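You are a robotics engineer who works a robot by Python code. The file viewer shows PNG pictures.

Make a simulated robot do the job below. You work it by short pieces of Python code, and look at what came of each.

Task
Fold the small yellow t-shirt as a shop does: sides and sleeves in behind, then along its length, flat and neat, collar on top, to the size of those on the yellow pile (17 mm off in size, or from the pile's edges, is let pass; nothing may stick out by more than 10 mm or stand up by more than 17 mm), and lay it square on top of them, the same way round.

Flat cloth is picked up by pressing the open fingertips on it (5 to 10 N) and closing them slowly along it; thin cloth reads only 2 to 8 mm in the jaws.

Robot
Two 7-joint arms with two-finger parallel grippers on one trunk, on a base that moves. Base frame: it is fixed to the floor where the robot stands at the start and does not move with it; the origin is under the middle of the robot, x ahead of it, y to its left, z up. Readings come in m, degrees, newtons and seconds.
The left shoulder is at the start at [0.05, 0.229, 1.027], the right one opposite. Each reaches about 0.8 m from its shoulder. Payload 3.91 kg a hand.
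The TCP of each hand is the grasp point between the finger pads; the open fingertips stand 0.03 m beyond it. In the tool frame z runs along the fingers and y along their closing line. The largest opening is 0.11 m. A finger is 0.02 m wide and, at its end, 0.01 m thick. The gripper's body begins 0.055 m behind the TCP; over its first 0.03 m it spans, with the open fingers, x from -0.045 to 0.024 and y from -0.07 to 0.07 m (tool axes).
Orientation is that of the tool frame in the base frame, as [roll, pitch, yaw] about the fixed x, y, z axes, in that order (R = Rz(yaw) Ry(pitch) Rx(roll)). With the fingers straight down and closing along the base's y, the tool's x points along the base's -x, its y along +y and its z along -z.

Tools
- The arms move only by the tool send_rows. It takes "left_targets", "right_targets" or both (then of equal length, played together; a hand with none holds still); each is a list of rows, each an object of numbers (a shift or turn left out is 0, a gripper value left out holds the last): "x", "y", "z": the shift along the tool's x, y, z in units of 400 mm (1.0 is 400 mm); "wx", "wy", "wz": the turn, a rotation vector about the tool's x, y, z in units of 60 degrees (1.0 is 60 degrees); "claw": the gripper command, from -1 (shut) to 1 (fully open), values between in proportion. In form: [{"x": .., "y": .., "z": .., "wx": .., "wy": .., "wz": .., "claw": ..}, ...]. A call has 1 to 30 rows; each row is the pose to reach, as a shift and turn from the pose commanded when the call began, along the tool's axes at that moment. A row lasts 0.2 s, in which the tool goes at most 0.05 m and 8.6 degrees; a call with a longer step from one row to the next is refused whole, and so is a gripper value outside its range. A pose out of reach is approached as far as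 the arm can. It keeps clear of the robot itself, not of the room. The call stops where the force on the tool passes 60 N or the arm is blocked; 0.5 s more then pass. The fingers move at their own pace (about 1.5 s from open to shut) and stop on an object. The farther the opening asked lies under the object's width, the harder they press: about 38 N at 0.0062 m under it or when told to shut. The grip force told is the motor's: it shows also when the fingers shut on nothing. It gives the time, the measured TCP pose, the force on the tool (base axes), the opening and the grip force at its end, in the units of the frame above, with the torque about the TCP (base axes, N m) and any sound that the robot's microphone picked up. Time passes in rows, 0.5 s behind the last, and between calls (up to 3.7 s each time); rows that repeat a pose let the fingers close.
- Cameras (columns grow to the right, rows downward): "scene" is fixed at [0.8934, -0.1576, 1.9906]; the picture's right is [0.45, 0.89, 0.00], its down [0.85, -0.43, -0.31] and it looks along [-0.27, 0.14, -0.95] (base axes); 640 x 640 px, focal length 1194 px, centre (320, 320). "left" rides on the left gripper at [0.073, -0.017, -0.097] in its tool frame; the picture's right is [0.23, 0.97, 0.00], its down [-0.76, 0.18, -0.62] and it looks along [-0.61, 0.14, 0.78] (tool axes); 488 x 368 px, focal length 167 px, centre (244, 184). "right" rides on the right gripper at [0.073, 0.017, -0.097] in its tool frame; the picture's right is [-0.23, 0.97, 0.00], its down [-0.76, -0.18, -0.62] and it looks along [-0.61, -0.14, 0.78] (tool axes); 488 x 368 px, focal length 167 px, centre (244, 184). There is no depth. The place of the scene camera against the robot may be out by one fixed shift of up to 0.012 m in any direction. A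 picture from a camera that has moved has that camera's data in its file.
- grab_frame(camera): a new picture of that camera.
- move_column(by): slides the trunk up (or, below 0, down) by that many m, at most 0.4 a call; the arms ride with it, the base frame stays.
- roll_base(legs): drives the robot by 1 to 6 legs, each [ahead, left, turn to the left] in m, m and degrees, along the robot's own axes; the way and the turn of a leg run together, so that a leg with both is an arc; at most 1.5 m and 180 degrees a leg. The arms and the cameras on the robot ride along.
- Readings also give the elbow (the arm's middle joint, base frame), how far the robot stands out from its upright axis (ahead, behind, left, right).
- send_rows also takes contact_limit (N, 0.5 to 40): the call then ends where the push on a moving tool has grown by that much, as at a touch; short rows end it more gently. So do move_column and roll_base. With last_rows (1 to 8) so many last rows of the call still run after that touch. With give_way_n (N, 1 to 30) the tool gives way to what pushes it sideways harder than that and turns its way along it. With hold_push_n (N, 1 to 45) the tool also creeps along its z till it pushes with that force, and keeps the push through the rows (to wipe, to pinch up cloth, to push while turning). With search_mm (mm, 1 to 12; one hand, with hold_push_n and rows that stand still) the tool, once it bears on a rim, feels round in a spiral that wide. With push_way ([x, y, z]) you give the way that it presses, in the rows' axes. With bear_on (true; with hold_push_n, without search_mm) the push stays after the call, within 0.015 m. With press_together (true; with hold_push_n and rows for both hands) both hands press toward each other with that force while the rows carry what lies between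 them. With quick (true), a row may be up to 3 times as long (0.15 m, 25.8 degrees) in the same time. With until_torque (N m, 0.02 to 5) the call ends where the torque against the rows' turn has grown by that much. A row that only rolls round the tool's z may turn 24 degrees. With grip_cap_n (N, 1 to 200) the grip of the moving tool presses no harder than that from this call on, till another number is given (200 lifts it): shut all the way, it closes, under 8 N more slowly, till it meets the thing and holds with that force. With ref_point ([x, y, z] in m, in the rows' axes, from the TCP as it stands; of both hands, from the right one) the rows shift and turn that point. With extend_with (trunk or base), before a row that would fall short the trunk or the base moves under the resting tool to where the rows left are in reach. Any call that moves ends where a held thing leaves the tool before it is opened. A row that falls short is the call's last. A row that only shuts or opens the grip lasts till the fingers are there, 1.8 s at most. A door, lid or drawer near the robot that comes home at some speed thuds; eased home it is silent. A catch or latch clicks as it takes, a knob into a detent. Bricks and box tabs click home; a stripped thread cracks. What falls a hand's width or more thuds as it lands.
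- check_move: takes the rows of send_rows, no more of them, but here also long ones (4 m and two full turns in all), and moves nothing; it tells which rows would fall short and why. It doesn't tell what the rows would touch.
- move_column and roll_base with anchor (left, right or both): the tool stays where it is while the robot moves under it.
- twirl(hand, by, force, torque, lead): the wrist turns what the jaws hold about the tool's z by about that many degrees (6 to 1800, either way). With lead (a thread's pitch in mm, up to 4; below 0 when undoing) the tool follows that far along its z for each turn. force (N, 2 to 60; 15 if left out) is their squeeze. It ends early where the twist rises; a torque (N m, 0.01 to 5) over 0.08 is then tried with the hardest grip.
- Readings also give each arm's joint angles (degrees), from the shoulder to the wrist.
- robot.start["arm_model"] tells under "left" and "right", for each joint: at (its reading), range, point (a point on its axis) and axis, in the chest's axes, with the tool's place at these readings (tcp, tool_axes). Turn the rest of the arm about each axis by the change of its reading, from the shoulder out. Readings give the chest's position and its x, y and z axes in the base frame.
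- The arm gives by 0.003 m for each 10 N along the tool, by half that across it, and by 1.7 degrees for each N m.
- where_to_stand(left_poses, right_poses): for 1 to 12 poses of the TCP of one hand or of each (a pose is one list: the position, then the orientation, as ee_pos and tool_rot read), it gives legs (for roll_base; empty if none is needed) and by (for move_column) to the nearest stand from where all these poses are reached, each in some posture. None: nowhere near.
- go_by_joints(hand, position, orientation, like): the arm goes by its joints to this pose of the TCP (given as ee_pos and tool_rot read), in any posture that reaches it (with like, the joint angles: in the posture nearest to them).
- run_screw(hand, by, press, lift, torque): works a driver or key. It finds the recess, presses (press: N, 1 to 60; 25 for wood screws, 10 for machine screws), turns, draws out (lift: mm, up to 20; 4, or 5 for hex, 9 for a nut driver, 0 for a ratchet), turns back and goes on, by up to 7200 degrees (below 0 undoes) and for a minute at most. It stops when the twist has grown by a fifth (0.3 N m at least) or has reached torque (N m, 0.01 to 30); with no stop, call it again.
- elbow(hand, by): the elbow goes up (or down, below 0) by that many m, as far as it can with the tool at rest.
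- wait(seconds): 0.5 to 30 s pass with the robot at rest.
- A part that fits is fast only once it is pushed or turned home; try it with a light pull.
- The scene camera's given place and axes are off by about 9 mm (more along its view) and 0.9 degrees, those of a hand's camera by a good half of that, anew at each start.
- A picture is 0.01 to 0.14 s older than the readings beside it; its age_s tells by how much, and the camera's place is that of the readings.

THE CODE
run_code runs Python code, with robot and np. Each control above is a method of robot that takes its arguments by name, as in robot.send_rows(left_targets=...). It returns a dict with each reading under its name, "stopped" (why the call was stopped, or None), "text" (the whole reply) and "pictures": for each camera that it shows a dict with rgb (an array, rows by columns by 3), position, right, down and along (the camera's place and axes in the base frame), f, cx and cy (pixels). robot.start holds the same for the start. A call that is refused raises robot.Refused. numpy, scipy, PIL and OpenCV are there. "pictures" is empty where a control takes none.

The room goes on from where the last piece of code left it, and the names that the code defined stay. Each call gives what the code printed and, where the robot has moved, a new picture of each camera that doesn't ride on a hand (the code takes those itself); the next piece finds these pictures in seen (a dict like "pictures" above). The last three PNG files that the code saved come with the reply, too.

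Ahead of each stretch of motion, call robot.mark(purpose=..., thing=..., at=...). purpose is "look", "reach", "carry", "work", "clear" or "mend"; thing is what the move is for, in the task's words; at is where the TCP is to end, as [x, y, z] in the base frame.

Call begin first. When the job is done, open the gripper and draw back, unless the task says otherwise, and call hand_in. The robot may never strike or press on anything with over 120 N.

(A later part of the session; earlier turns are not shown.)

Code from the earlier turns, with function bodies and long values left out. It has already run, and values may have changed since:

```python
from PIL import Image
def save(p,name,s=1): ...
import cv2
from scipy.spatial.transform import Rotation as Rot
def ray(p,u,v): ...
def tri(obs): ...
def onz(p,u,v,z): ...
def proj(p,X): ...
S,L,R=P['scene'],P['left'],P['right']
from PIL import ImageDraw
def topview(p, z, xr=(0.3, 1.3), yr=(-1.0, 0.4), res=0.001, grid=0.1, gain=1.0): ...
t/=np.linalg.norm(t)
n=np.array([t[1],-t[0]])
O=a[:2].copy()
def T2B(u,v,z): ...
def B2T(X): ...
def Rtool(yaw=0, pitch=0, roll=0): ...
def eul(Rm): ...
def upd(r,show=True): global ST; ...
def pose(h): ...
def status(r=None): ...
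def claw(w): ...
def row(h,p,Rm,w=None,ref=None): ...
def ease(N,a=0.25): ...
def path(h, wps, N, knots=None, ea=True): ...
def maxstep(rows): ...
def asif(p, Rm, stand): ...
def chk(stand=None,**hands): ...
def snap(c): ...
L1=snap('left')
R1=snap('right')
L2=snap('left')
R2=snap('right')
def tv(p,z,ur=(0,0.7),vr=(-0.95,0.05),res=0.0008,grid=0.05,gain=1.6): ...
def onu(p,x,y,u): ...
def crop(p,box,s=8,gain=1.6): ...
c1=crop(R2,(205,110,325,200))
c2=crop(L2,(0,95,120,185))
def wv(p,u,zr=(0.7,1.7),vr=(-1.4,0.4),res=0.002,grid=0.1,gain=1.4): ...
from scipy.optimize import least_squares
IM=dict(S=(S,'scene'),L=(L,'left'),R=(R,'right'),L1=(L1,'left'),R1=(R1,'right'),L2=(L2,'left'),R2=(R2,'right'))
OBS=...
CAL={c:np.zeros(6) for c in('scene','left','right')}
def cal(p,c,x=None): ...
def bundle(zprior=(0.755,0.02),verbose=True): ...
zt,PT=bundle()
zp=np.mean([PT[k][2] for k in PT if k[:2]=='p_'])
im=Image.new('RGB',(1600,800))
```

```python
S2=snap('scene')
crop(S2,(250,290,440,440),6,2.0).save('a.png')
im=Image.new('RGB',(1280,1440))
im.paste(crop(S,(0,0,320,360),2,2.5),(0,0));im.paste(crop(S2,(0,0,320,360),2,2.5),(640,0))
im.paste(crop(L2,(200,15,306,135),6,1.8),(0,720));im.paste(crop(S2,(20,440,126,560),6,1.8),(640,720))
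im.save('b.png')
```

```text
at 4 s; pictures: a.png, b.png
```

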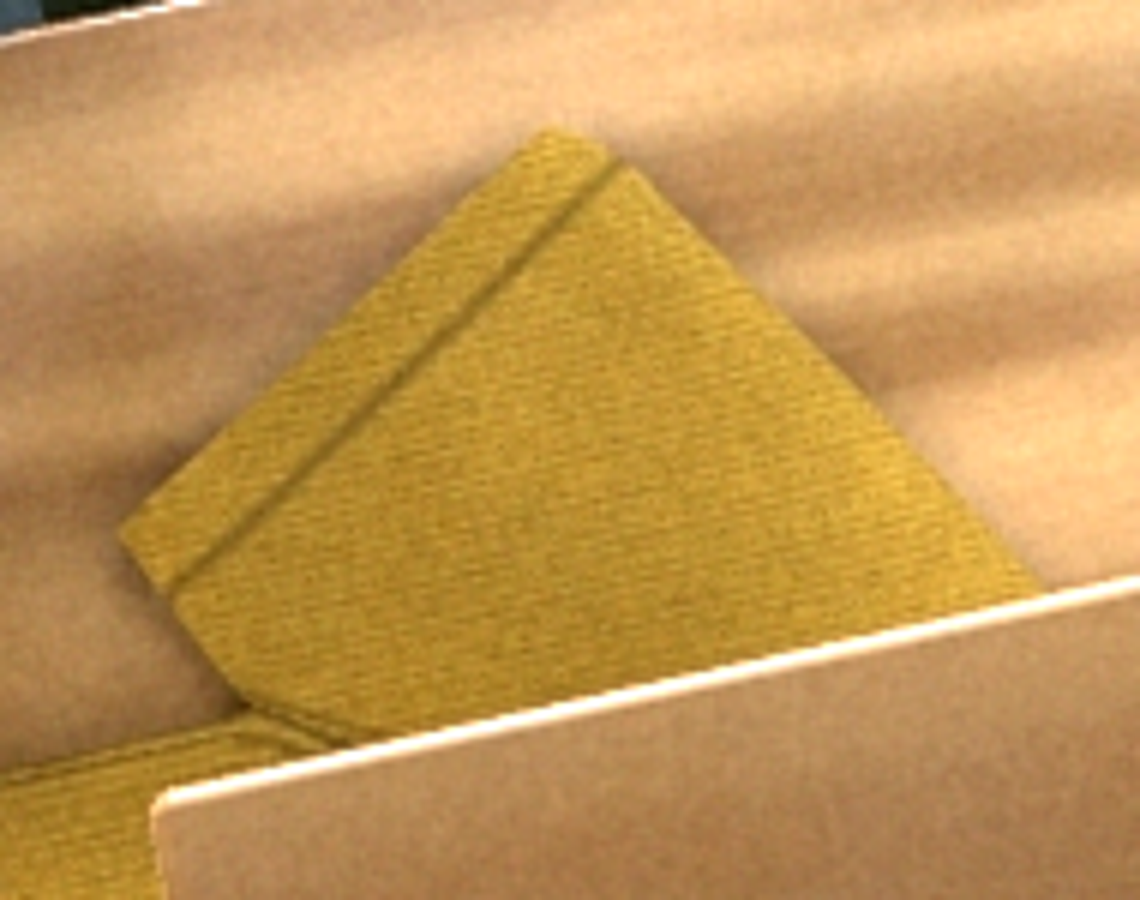

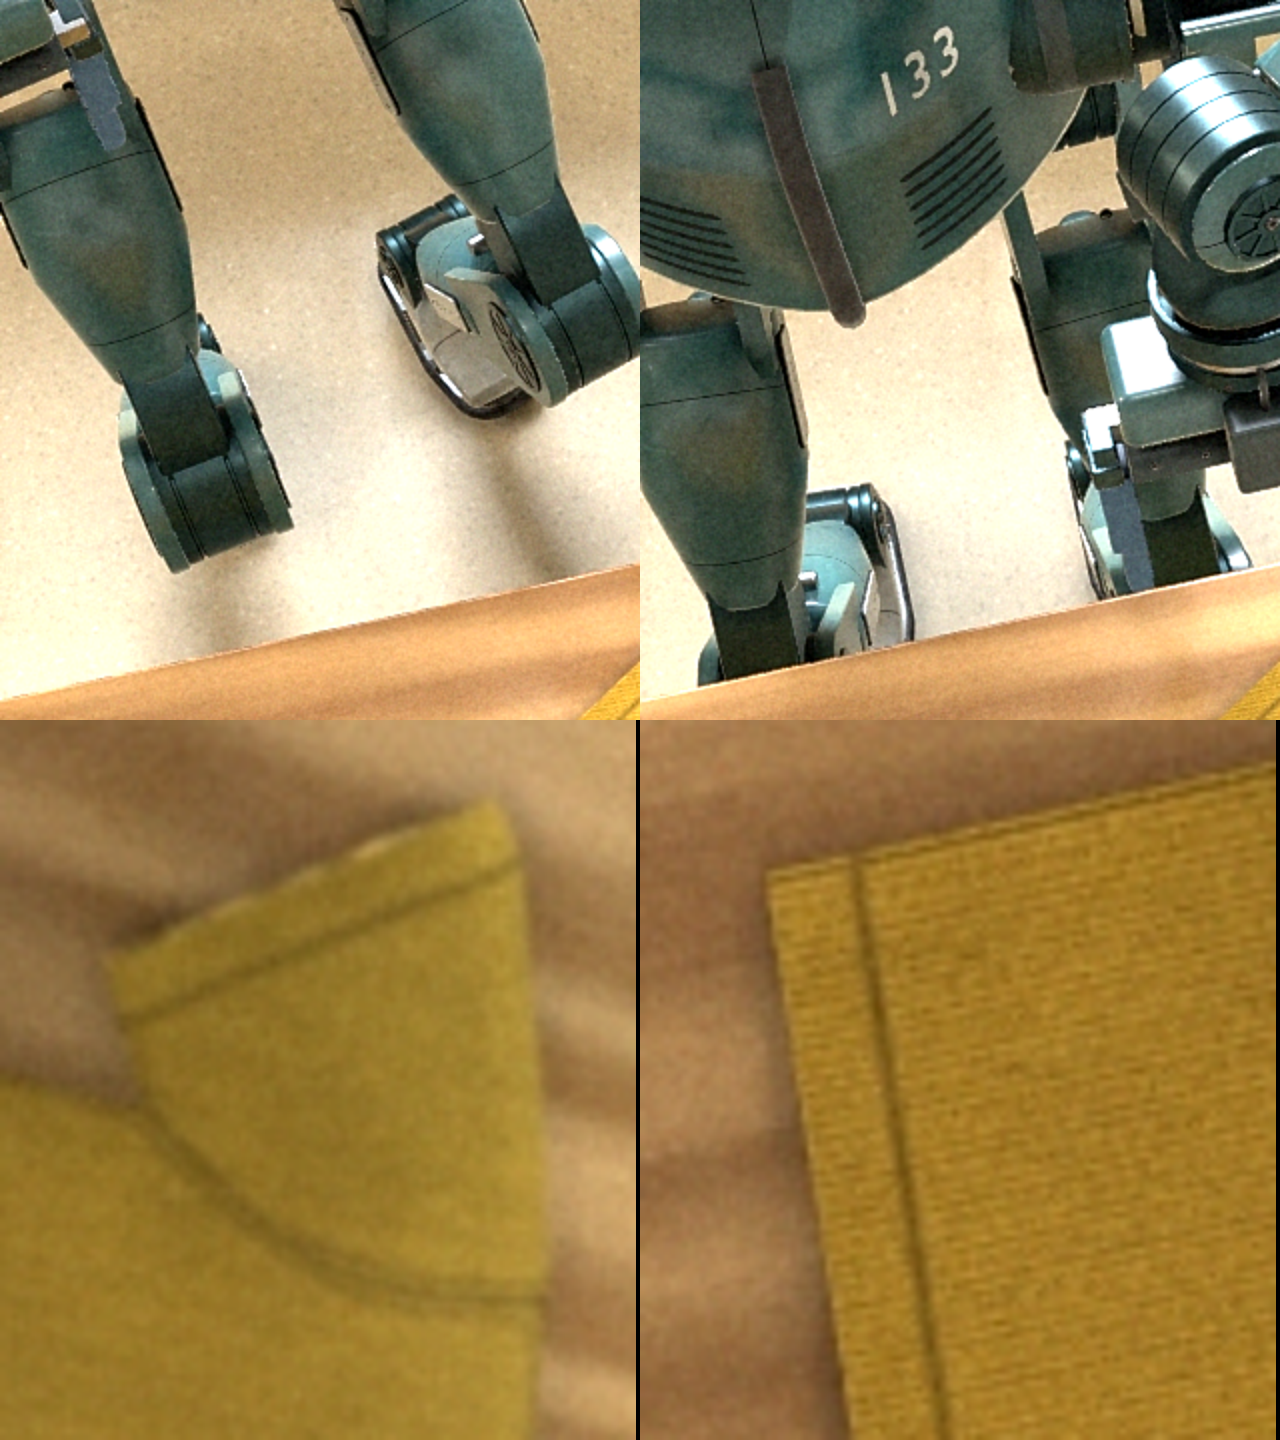

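```python
ZT=0.773
def go(N,left=None,right=None,knots=None,check=True,ea=True,**kw):
    a={}
    if left is not None:a['left_targets']=path('left',left,N,knots,ea)
    if right is not None:a['right_targets']=path('right',right,N,knots,ea)
    print([maxstep(v) for v in a.values()])
    if check:
        tx=robot.check_move(**a)['text']
        if 'every row is in reach' not in tx: print(tx); raise RuntimeError('reach')
    return upd(robot.send_rows(**a,**kw))
gl=T2B(0.061,-0.197,ZT+0.03+0.02);gr=T2B(0.142,-0.514,ZT+0.03+0.02)
robot.mark(purpose='reach',thing='near sleeve and hem corner of the small yellow t-shirt',at=list(gl))
r=go(16,left=[(gl,Rtool(90),0.044)],right=[(gr,Rtool(-90),0.038)])
L3=snap('left');R3=snap('right')
def both(l,r,name='h.png',s=2,gain=1.5):
    im=Image.new('RGB',(488*s*2,368*s))
    im.paste(crop(l,(0,0,488,368),s,gain),(0,0));im.paste(crop(r,(0,0,488,368),s,gain),(488*s,0));im.save(name)
both(L3,R3)
im=Image.new('RGB',(1500,750))
im.paste(tv(cal(L3,'left'),ZT+0.003,ur=(-0.05,0.25),vr=(-0.33,-0.03),res=0.0004),(0,0))
im.paste(tv(cal(R3,'right'),ZT+0.003,ur=(0.0,0.3),vr=(-0.68,-0.38),res=0.0004),(750,0));im.save('a.png')
```

```text
[(0.0166, 6.94), (0.0171, 4.96)]
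t 7.9 stopped None
left uvz [ 0.061  -0.1973  0.8229] z [ 0. -0. -1.] x [ 0. -1.  0.] F [-0.2 -0.1  0.2] w 0.0445 g 0.0 q [118.9, 50.8, -126.1, 129.3, -83.8, 68.8, -18.3] elb [-0.05  0.06  1.12]
right uvz [ 0.1428 -0.5142  0.823 ] z [-0. -0. -1.] x [-0.  1.  0.] F [0.1 0.3 0. ] w 0.0378 g 0.1 q [116.8, 28.1, -126.0, 107.3, -72.0, 62.8, -22.7] elb [ 0.02 -0.76  1.14]
base [-0.283 -0.396] -0.1 chest [0.1749, -0.0727, 1.0283]
at 8 s; pictures: scene, h.png, a.png
```

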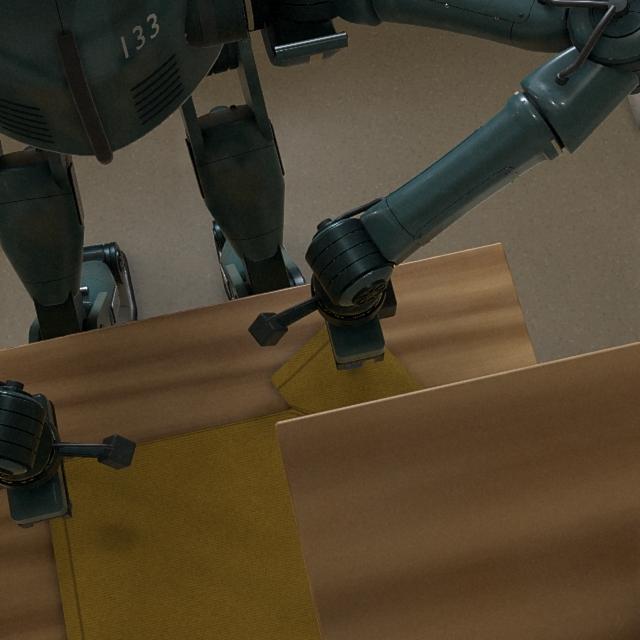

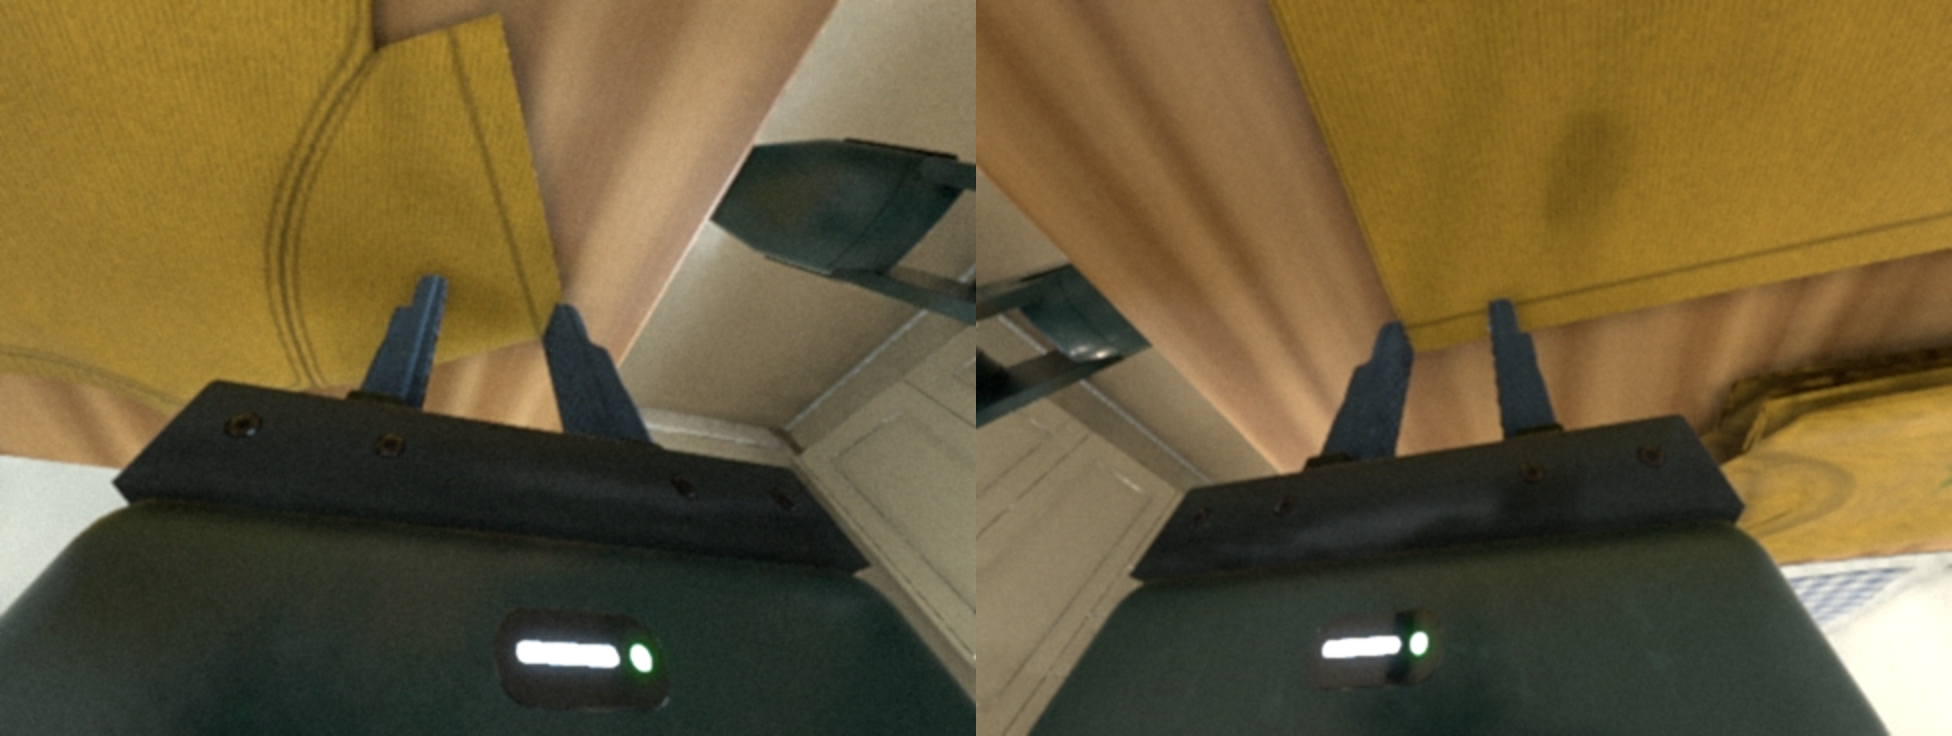

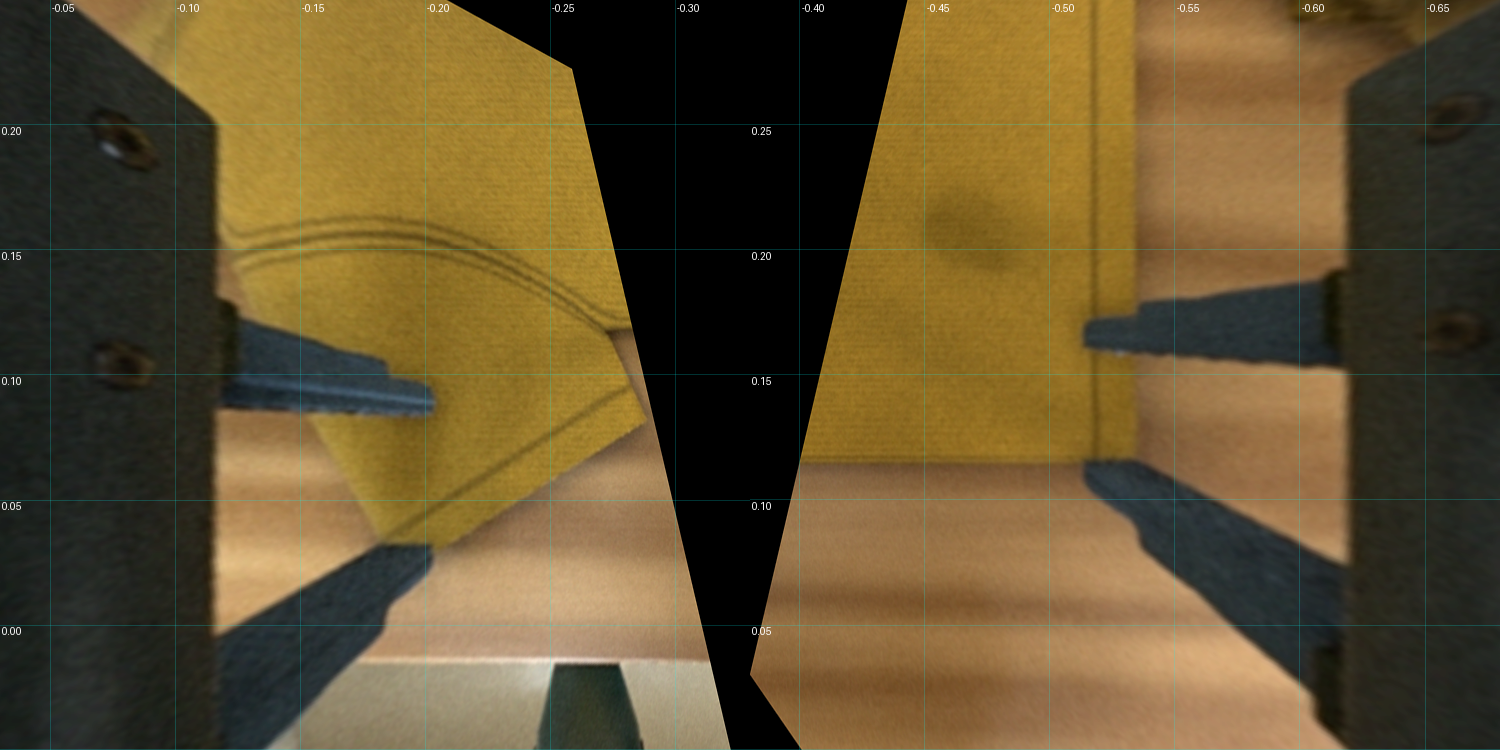

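```python
robot.mark(purpose='reach',thing='near sleeve and hem corner of the small yellow t-shirt',at=list(T2B(0.061,-0.197,ZT+0.03)))
def still(h,N,w=None,d=(0,0,0)):
    p,Rm=pose(h);dd=T2B(d[0],d[1],d[2])-T2B(0,0,0)
    return [row(h,p+dd*min(1,(i+1)/3),Rm,w) for i in range(N)]
r=upd(robot.send_rows(left_targets=still('left',8,d=(0,0,-0.008)),right_targets=still('right',8,d=(-0.002,0,-0.008)),hold_push_n=7));print(r['text'])
L4=snap('left');R4=snap('right');both(L4,R4)
```

```text
t 9.6 stopped None
left uvz [ 0.0613 -0.1975  0.8112] z [ 0. -0. -1.] x [ 0. -1.  0.] F [-0.1  1.   6.2] w 0.0445 g 0.1 q [117.0, 50.4, -126.7, 128.9, -85.7, 67.7, -17.8] elb [-0.04  0.06  1.11]
right uvz [ 0.1411 -0.5142  0.8085] z [ 0.  0. -1.] x [-0.  1. -0.] F [-0.3 -0.7  7.1] w 0.0378 g 0.0 q [115.2, 27.7, -126.9, 107.6, -74.0, 61.2, -21.6] elb [ 0.02 -0.75  1.14]
base [-0.283 -0.396] -0.1 chest [0.1743, -0.0727, 1.0282]
clock: 9.6
left_ee_pos: [0.5585, 0.036, 0.8112]
left_tool_rot: [-180.0, -0.2, -103.9]
left_ft_force: [0.1, 1.0, 6.2]
left_mean force: [-0.05, 1.13, 8.75]
left_torque: [0.02, 0.08, 0.0]
left_width: 0.0445
left_gripper_force: 0.1
left_joint angles: [117.0, 50.4, -126.7, 128.9, -85.7, 67.7, -17.8]
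left_elbow: [0.5209, 0.313, 1.113]
right_ee_pos: [0.5598, -0.2905, 0.8085]
right_tool_rot: [179.8, 0.0, 76.1]
right_ft_force: [-0.5, -0.6, 7.1]
right_mean force: [-0.06, -0.79, 7.99]
right_torque: [-0.04, 0.01, 0.0]
right_width: 0.0378
right_gripper_force: 0.0
right_joint angles: [115.2, 27.7, -126.9, 107.6, -74.0, 61.2, -21.6]
right_elbow: [0.389, -0.4959, 1.137]
left joints allow a turn about the tool's z of: [150.0, -190.0]
right joints allow a turn about the tool's z of: [200.0, -150.0]
trunk travel left (down, up): [-0.248, 0.255]
robot x, y, heading: [0.177, -0.0736, -14.0]
stands out: [0.48, 0.3, 0.52, 0.43]
chest position: [0.1743, -0.0727, 1.0282]
chest axes: [[0.9705, -0.2411, 0.0009], [0.2411, 0.9705, 0.0001], [-0.0009, 0.0002, 1.0]]
at 10 s; pictures: scene, h.png
```

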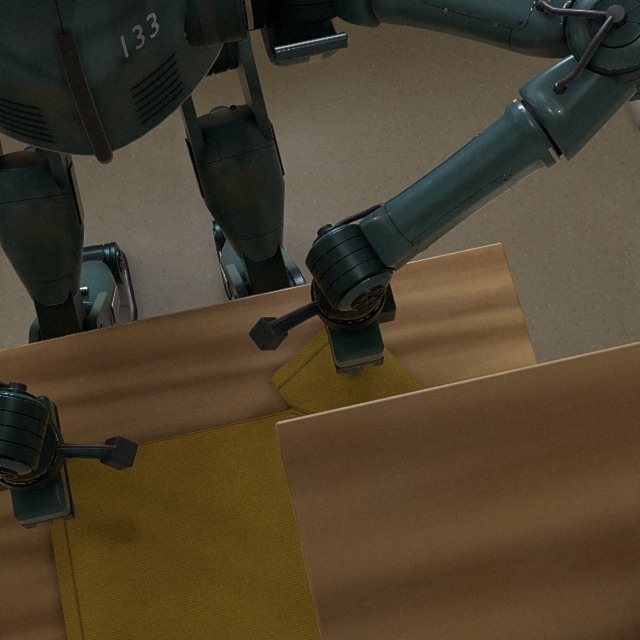

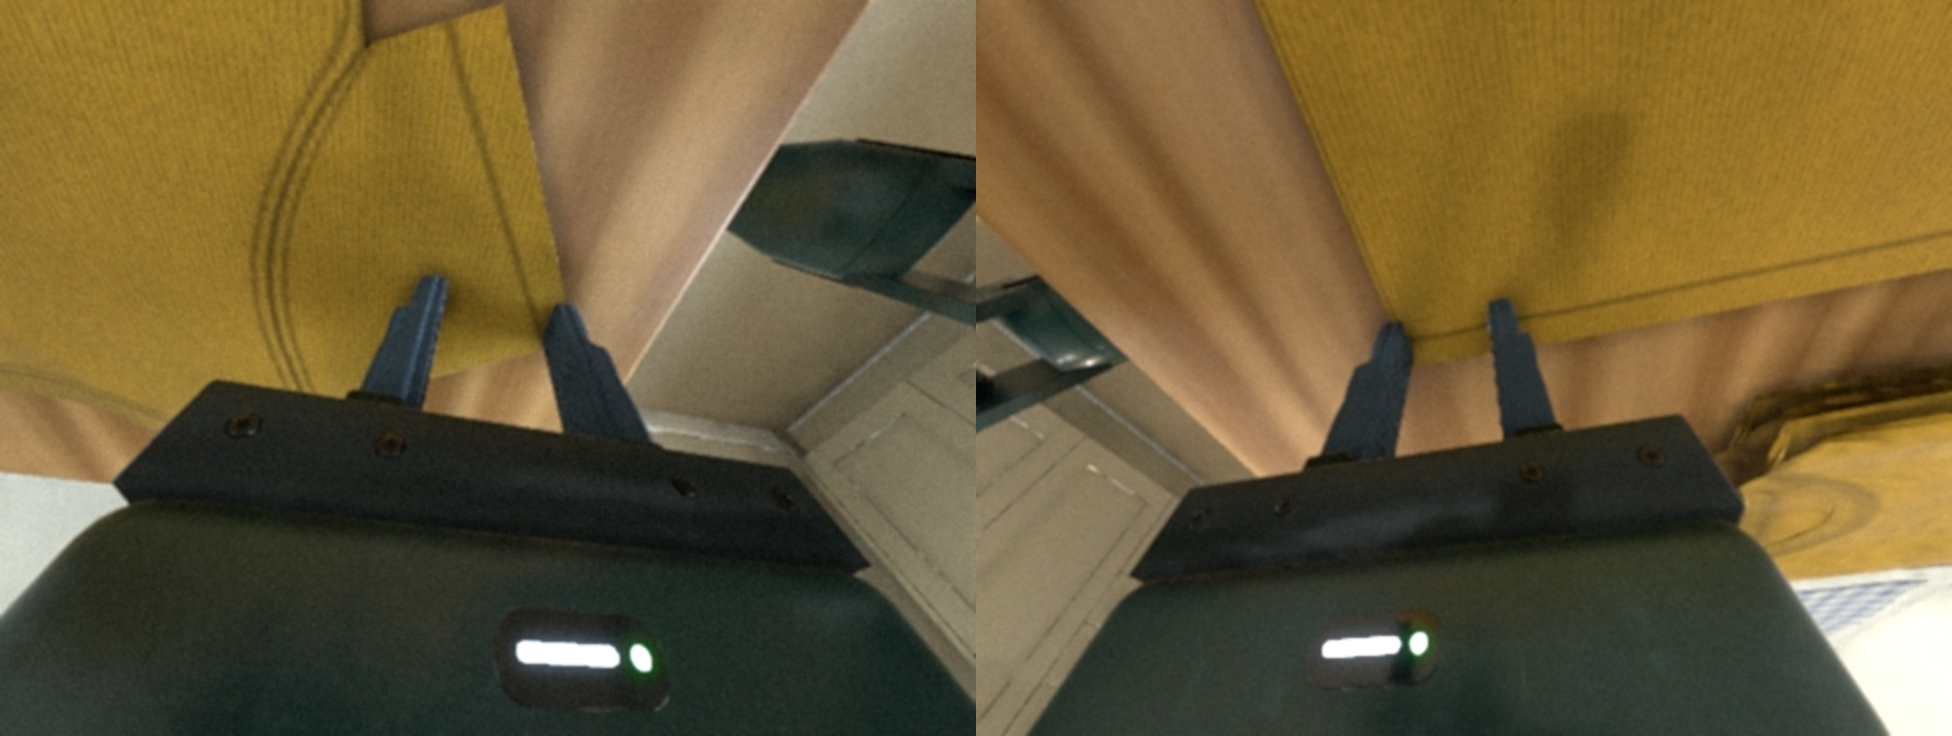

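```python
def closing(h,w0,N,shift=(0,0,0),wend=0.014):
    p,Rm=pose(h);dd=T2B(*shift)-T2B(0,0,0);out=[]
    for i in range(N):
        w=w0+(wend-w0)*(i+1)/N; out.append(row(h,p+dd*(w0-w)/w0,Rm,w))
    out+=[row(h,p+dd,Rm,0.0)]*3
    return out
robot.mark(purpose='work',thing='pinch up near sleeve and hem corner of the small yellow t-shirt',at=list(pose('left')[0]))
r=upd(robot.send_rows(left_targets=closing('left',0.044,7),right_targets=closing('right',0.038,7),hold_push_n=7))
L5=snap('left');R5=snap('right');both(L5,R5)
im=Image.new('RGB',(1600,800));im.paste(crop(L5,(195,100,295,200),8),(0,0));im.paste(crop(R5,(193,100,293,200),8),(800,0));im.save('a.png')
```

```text
t 18.5 stopped None
left uvz [ 0.0613 -0.1974  0.8111] z [ 0.01 -0.   -1.  ] x [ 0. -1.  0.] F [-0.4  0.2  7. ] w 0.0045 g 7.7 q [116.9, 50.5, -126.5, 129.1, -86.2, 67.7, -17.4] elb [-0.04  0.06  1.11]
right uvz [ 0.1405 -0.5139  0.8086] z [ 0.01  0.01 -1.  ] x [0.   1.   0.01] F [-0.2  1.2  7.6] w 0.005 g 8.8 q [115.1, 27.9, -126.7, 107.8, -74.4, 61.0, -21.1] elb [ 0.02 -0.76  1.14]
base [-0.283 -0.396] -0.1 chest [0.1742, -0.0726, 1.0283]
at 19 s; pictures: scene, h.png, a.png
```

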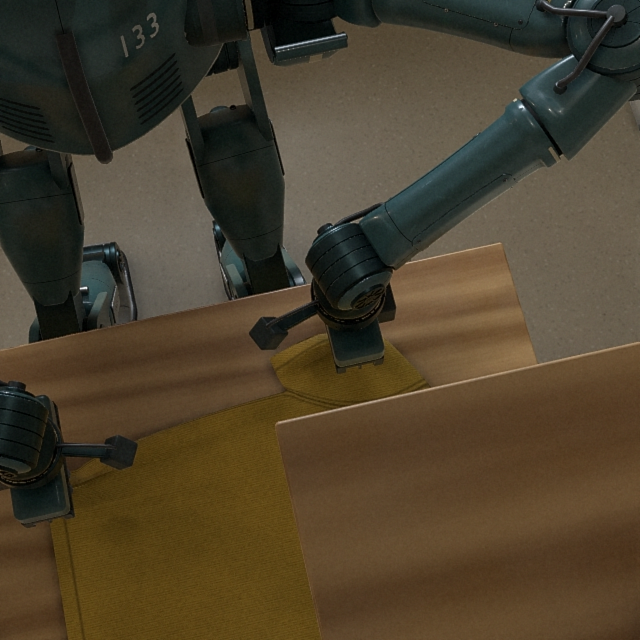

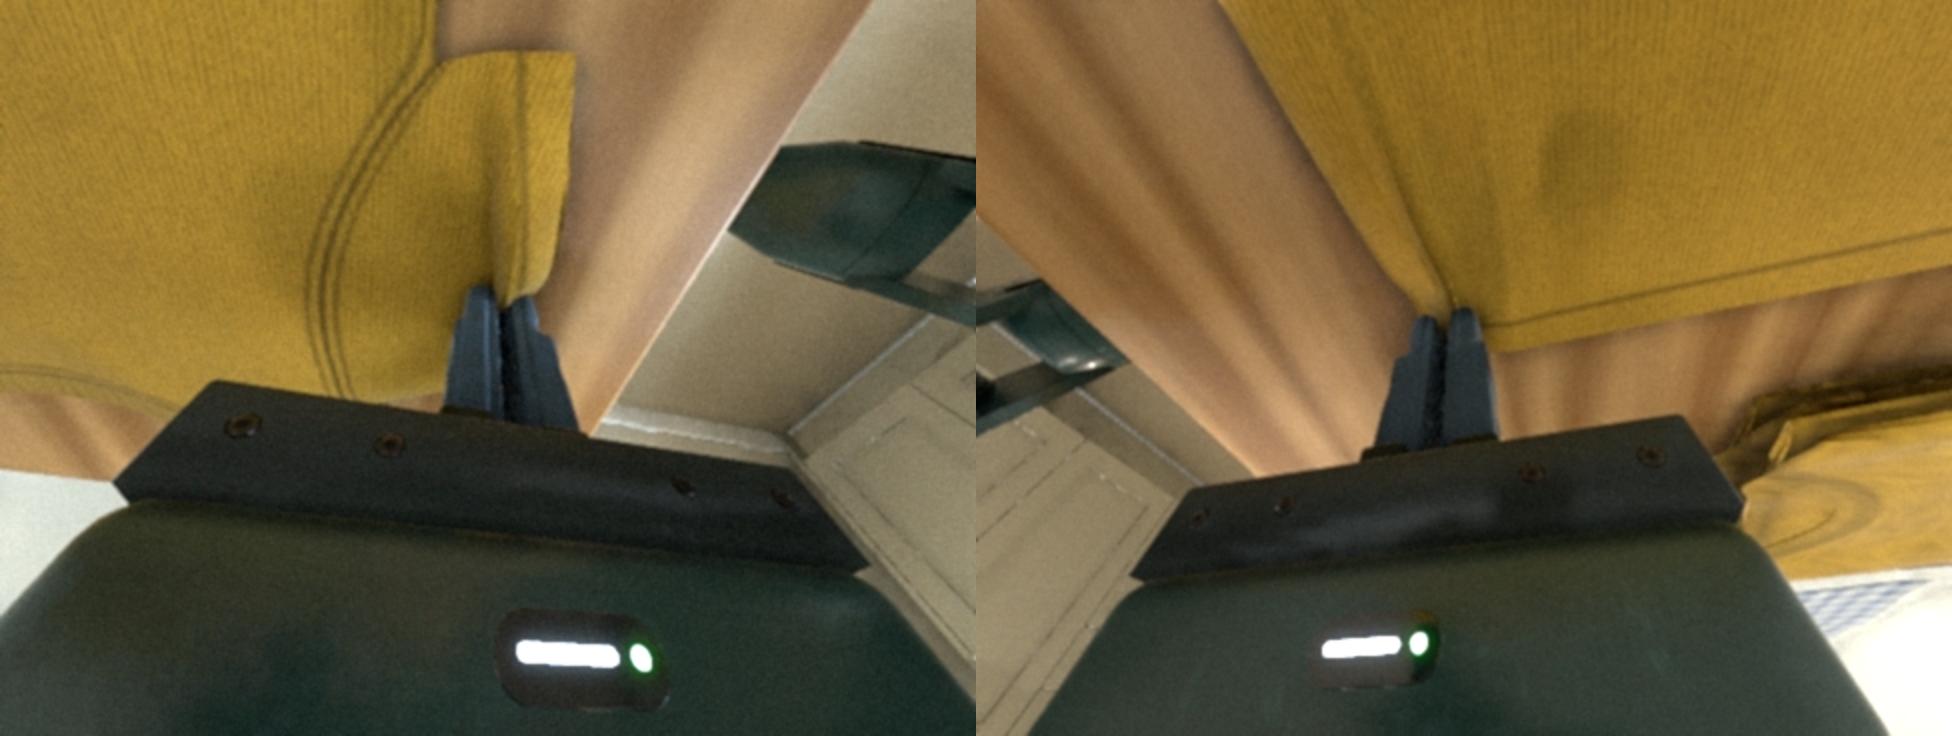

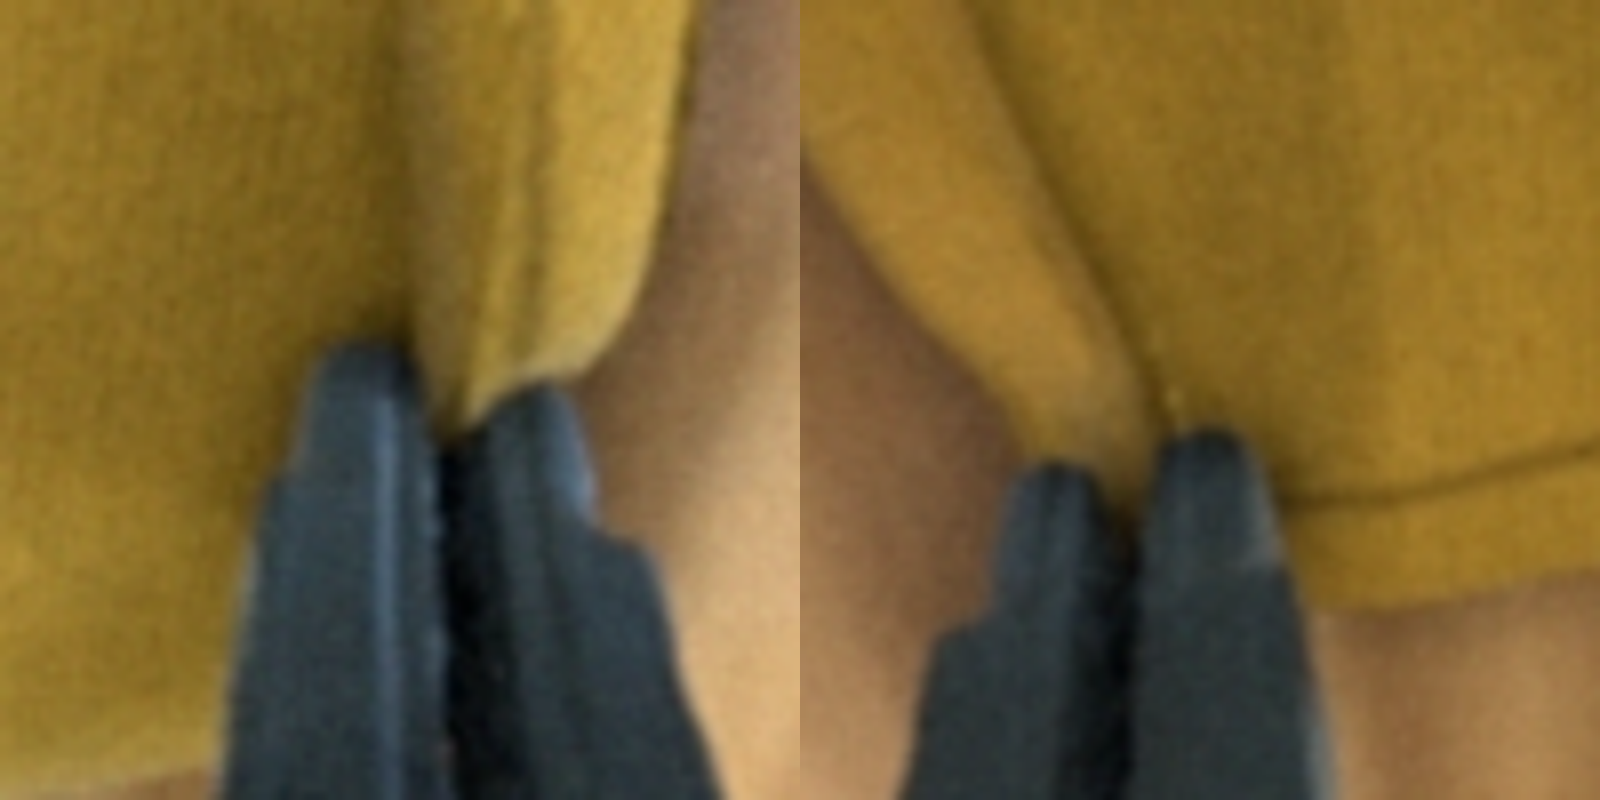

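```python
ZT=0.777
OBS['pit']['L3']=(375/2,50/2);OBS['slB']['L3']=(500/2,14/2);IM['L3']=(L3,'left')
zt,PT=bundle((0.777,0.001))
S5=snap('scene')
im=Image.new('RGB',(1400,1400))
im.paste(tv(cal(S,'scene'),ZT+0.002,ur=(-0.02,0.33),vr=(-0.65,0.05),res=0.0005,gain=2),(0,0))
im.paste(tv(cal(S5,'scene'),ZT+0.002,ur=(-0.02,0.33),vr=(-0.65,0.05),res=0.0005,gain=2),(0,700));im.save('a.png')
print(chk(left=[(T2B(u,-0.197,0.825),Rtool(90)) for u in(0.04,0.02,0.0,-0.01,-0.02)]))
```

```text
zt 0.7768531851989503 cost 27.72051615806716
scene [ 0.51 -0.28 -0.01] [ 0.3 -6.9 10.2]
left [-0.06  0.27  0.58] [-6.6  1.6  2.8]
right [-0.23 -0.01  0.13] [ 4.7 -2.3 -6. ]
TFL [-0.0117 -0.0099  0.7767] {'S': (-0.7, 0.3), 'L': (0.5, -0.4), 'R': (0.4, -0.1), 'L1': (-0.0, 1.0), 'L2': (-0.1, 0.0)}
TFR [-0.0139 -0.9032  0.7769] {'R': (-0.2, -0.1), 'R1': (0.1, 0.1), 'R2': (0.1, -0.1)}
TBL [ 0.5988 -0.0089  0.7769] {'L2': (0.6, -0.1), 'R1': (-0.3, 0.2)}
hemN [ 0.1205 -0.5323  0.78  ] {'S': (-0.1, 0.0), 'L': (-0.0, -0.1), 'R': (-0.2, 0.2), 'L1': (0.1, -0.5), 'R1': (0.0, 0.0), 'L2': (0.1, 0.2), 'R2': (0.1, -0.1)}
hemF [ 0.4443 -0.5317  0.7801] {'L': (0.4, -0.4), 'R1': (0.5, 0.3), 'R2': (-0.4, 0.2)}
slA [ 0.027  -0.1937  0.7801] {'S': (0.2, 0.4), 'L': (-0.1, 0.3), 'L2': (0.0, -0.3)}
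slB [ 0.0838 -0.2856  0.7796] {'S': (-0.7, -0.4), 'L': (-1.6, 0.4), 'L2': (-0.5, 0.6), 'R1': (-0.7, -0.2), 'L3': (0.1, 0.5)}
neckN [ 0.2263 -0.0924  0.7798] {'L': (0.0, 0.1), 'L2': (-0.3, 0.2), 'R1': (0.0, -0.3)}
neckF [ 0.351  -0.0918  0.78  ] {'L2': (0.9, -0.6), 'R1': (-0.2, 0.6)}
pit [ 0.1191 -0.2701  0.7794] {'S': (1.5, -0.4), 'L2': (0.1, -0.2), 'R1': (1.0, -0.3), 'L3': (-0.1, -0.5)}
fslB [ 0.4838 -0.2861  0.7799] {'L2': (0.0, 0.9), 'R2': (-0.3, -0.3)}
p_tom [ 0.4454 -0.6652  0.8189] {'L2': (0.1, 0.1), 'R2': (-0.0, -0.2), 'R1': (-0.2, 0.1)}
p_stem [ 0.4149 -0.6685  0.8183] {'L2': (-0.0, -0.3), 'R2': (0.2, 0.2)}
p_neckL [ 0.2812 -0.64    0.805 ] {'L2': (-0.1, -0.4), 'R2': (0.4, 0.3)}
p_colbot [ 0.3499 -0.6733  0.8195] {'L2': (-0.0, -0.0), 'R2': (0.0, 0.0)}
left hand would fall short: row 5 (row 5: joint 4 at its end (1 is at the shoulder); short by 0.009 m and 0.0 degrees; the last pose is in reach with the trunk moved by 0.05 m; with extend_with the robot looks for a place from which the rows are in reach)
at 19 s; pictures: scene, a.png
```

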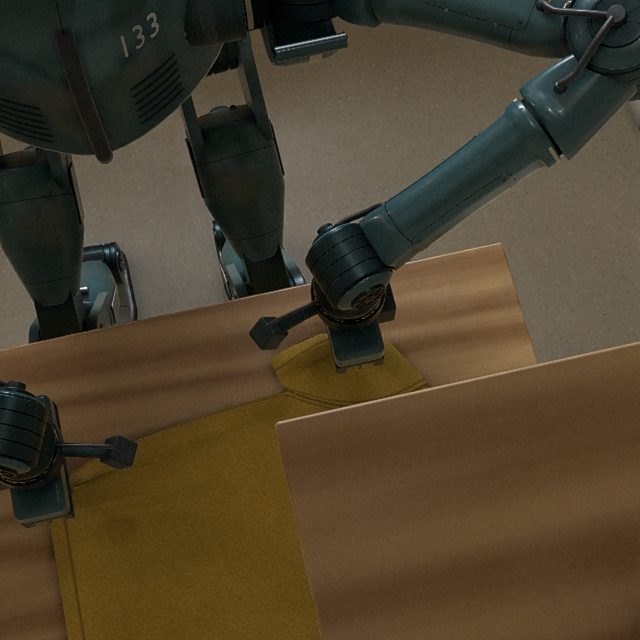

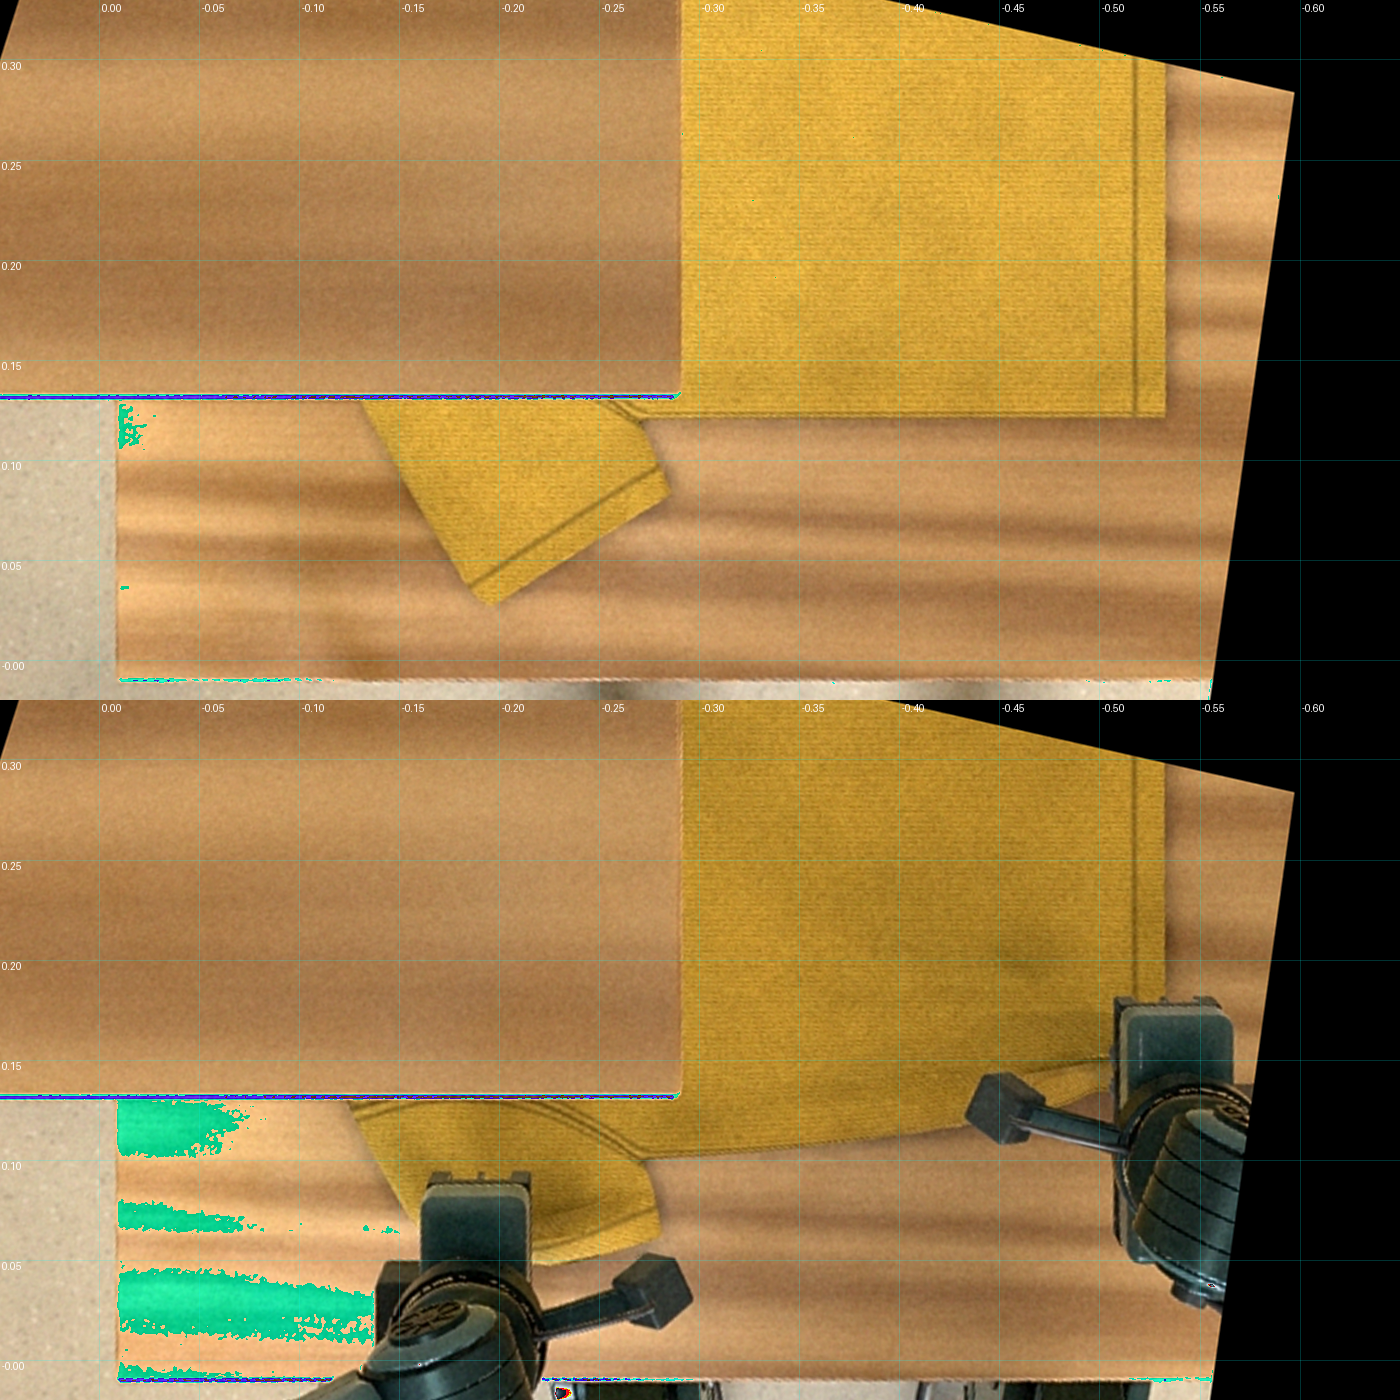

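```python
robot.mark(purpose='work',thing='draw the small yellow t-shirt nearer',at=list(T2B(0.001,-0.1974,0.826)))
r=go(10,left=[(T2B(0.056,-0.1974,0.824),Rtool(90),0),(T2B(0.001,-0.1974,0.826),Rtool(90),0)],
       right=[(T2B(0.135,-0.514,0.821),Rtool(-90),0),(T2B(0.080,-0.514,0.822),Rtool(-90),0)],knots=[0.25,1])
def sv(name='a.png',ur=(-0.05,0.33),vr=(-0.65,0.05),z=None):
    p=snap('scene');tv(cal(p,'scene'),z or ZT+0.002,ur=ur,vr=vr,res=0.0005,gain=1.7).save(name);return p
L6=snap('left');R6=snap('right');both(L6,R6);S6=sv()
```

```text
[(0.0114, 0.17), (0.0113, 0.25)]
t 21.0 stopped None
left uvz [ 0.0014 -0.1968  0.8249] z [-0.01 -0.   -1.  ] x [ 0. -1.  0.] F [ 0.3 -0.   0.3] w 0.0045 g 7.9 q [117.3, 56.3, -123.0, 141.3, -87.6, 72.6, -9.5] elb [-0.06  0.08  1.11]
right uvz [ 0.0803 -0.5146  0.8194] z [-0.01 -0.   -1.  ] x [-0.01  1.   -0.  ] F [ 0.1  0.2 -0.1] w 0.0048 g 7.8 q [119.2, 30.8, -126.6, 121.0, -76.7, 60.8, -11.8] elb [ 0.01 -0.77  1.15]
base [-0.283 -0.396] -0.1 chest [0.175, -0.0727, 1.0288]
at 21 s; pictures: scene, h.png, a.png
```

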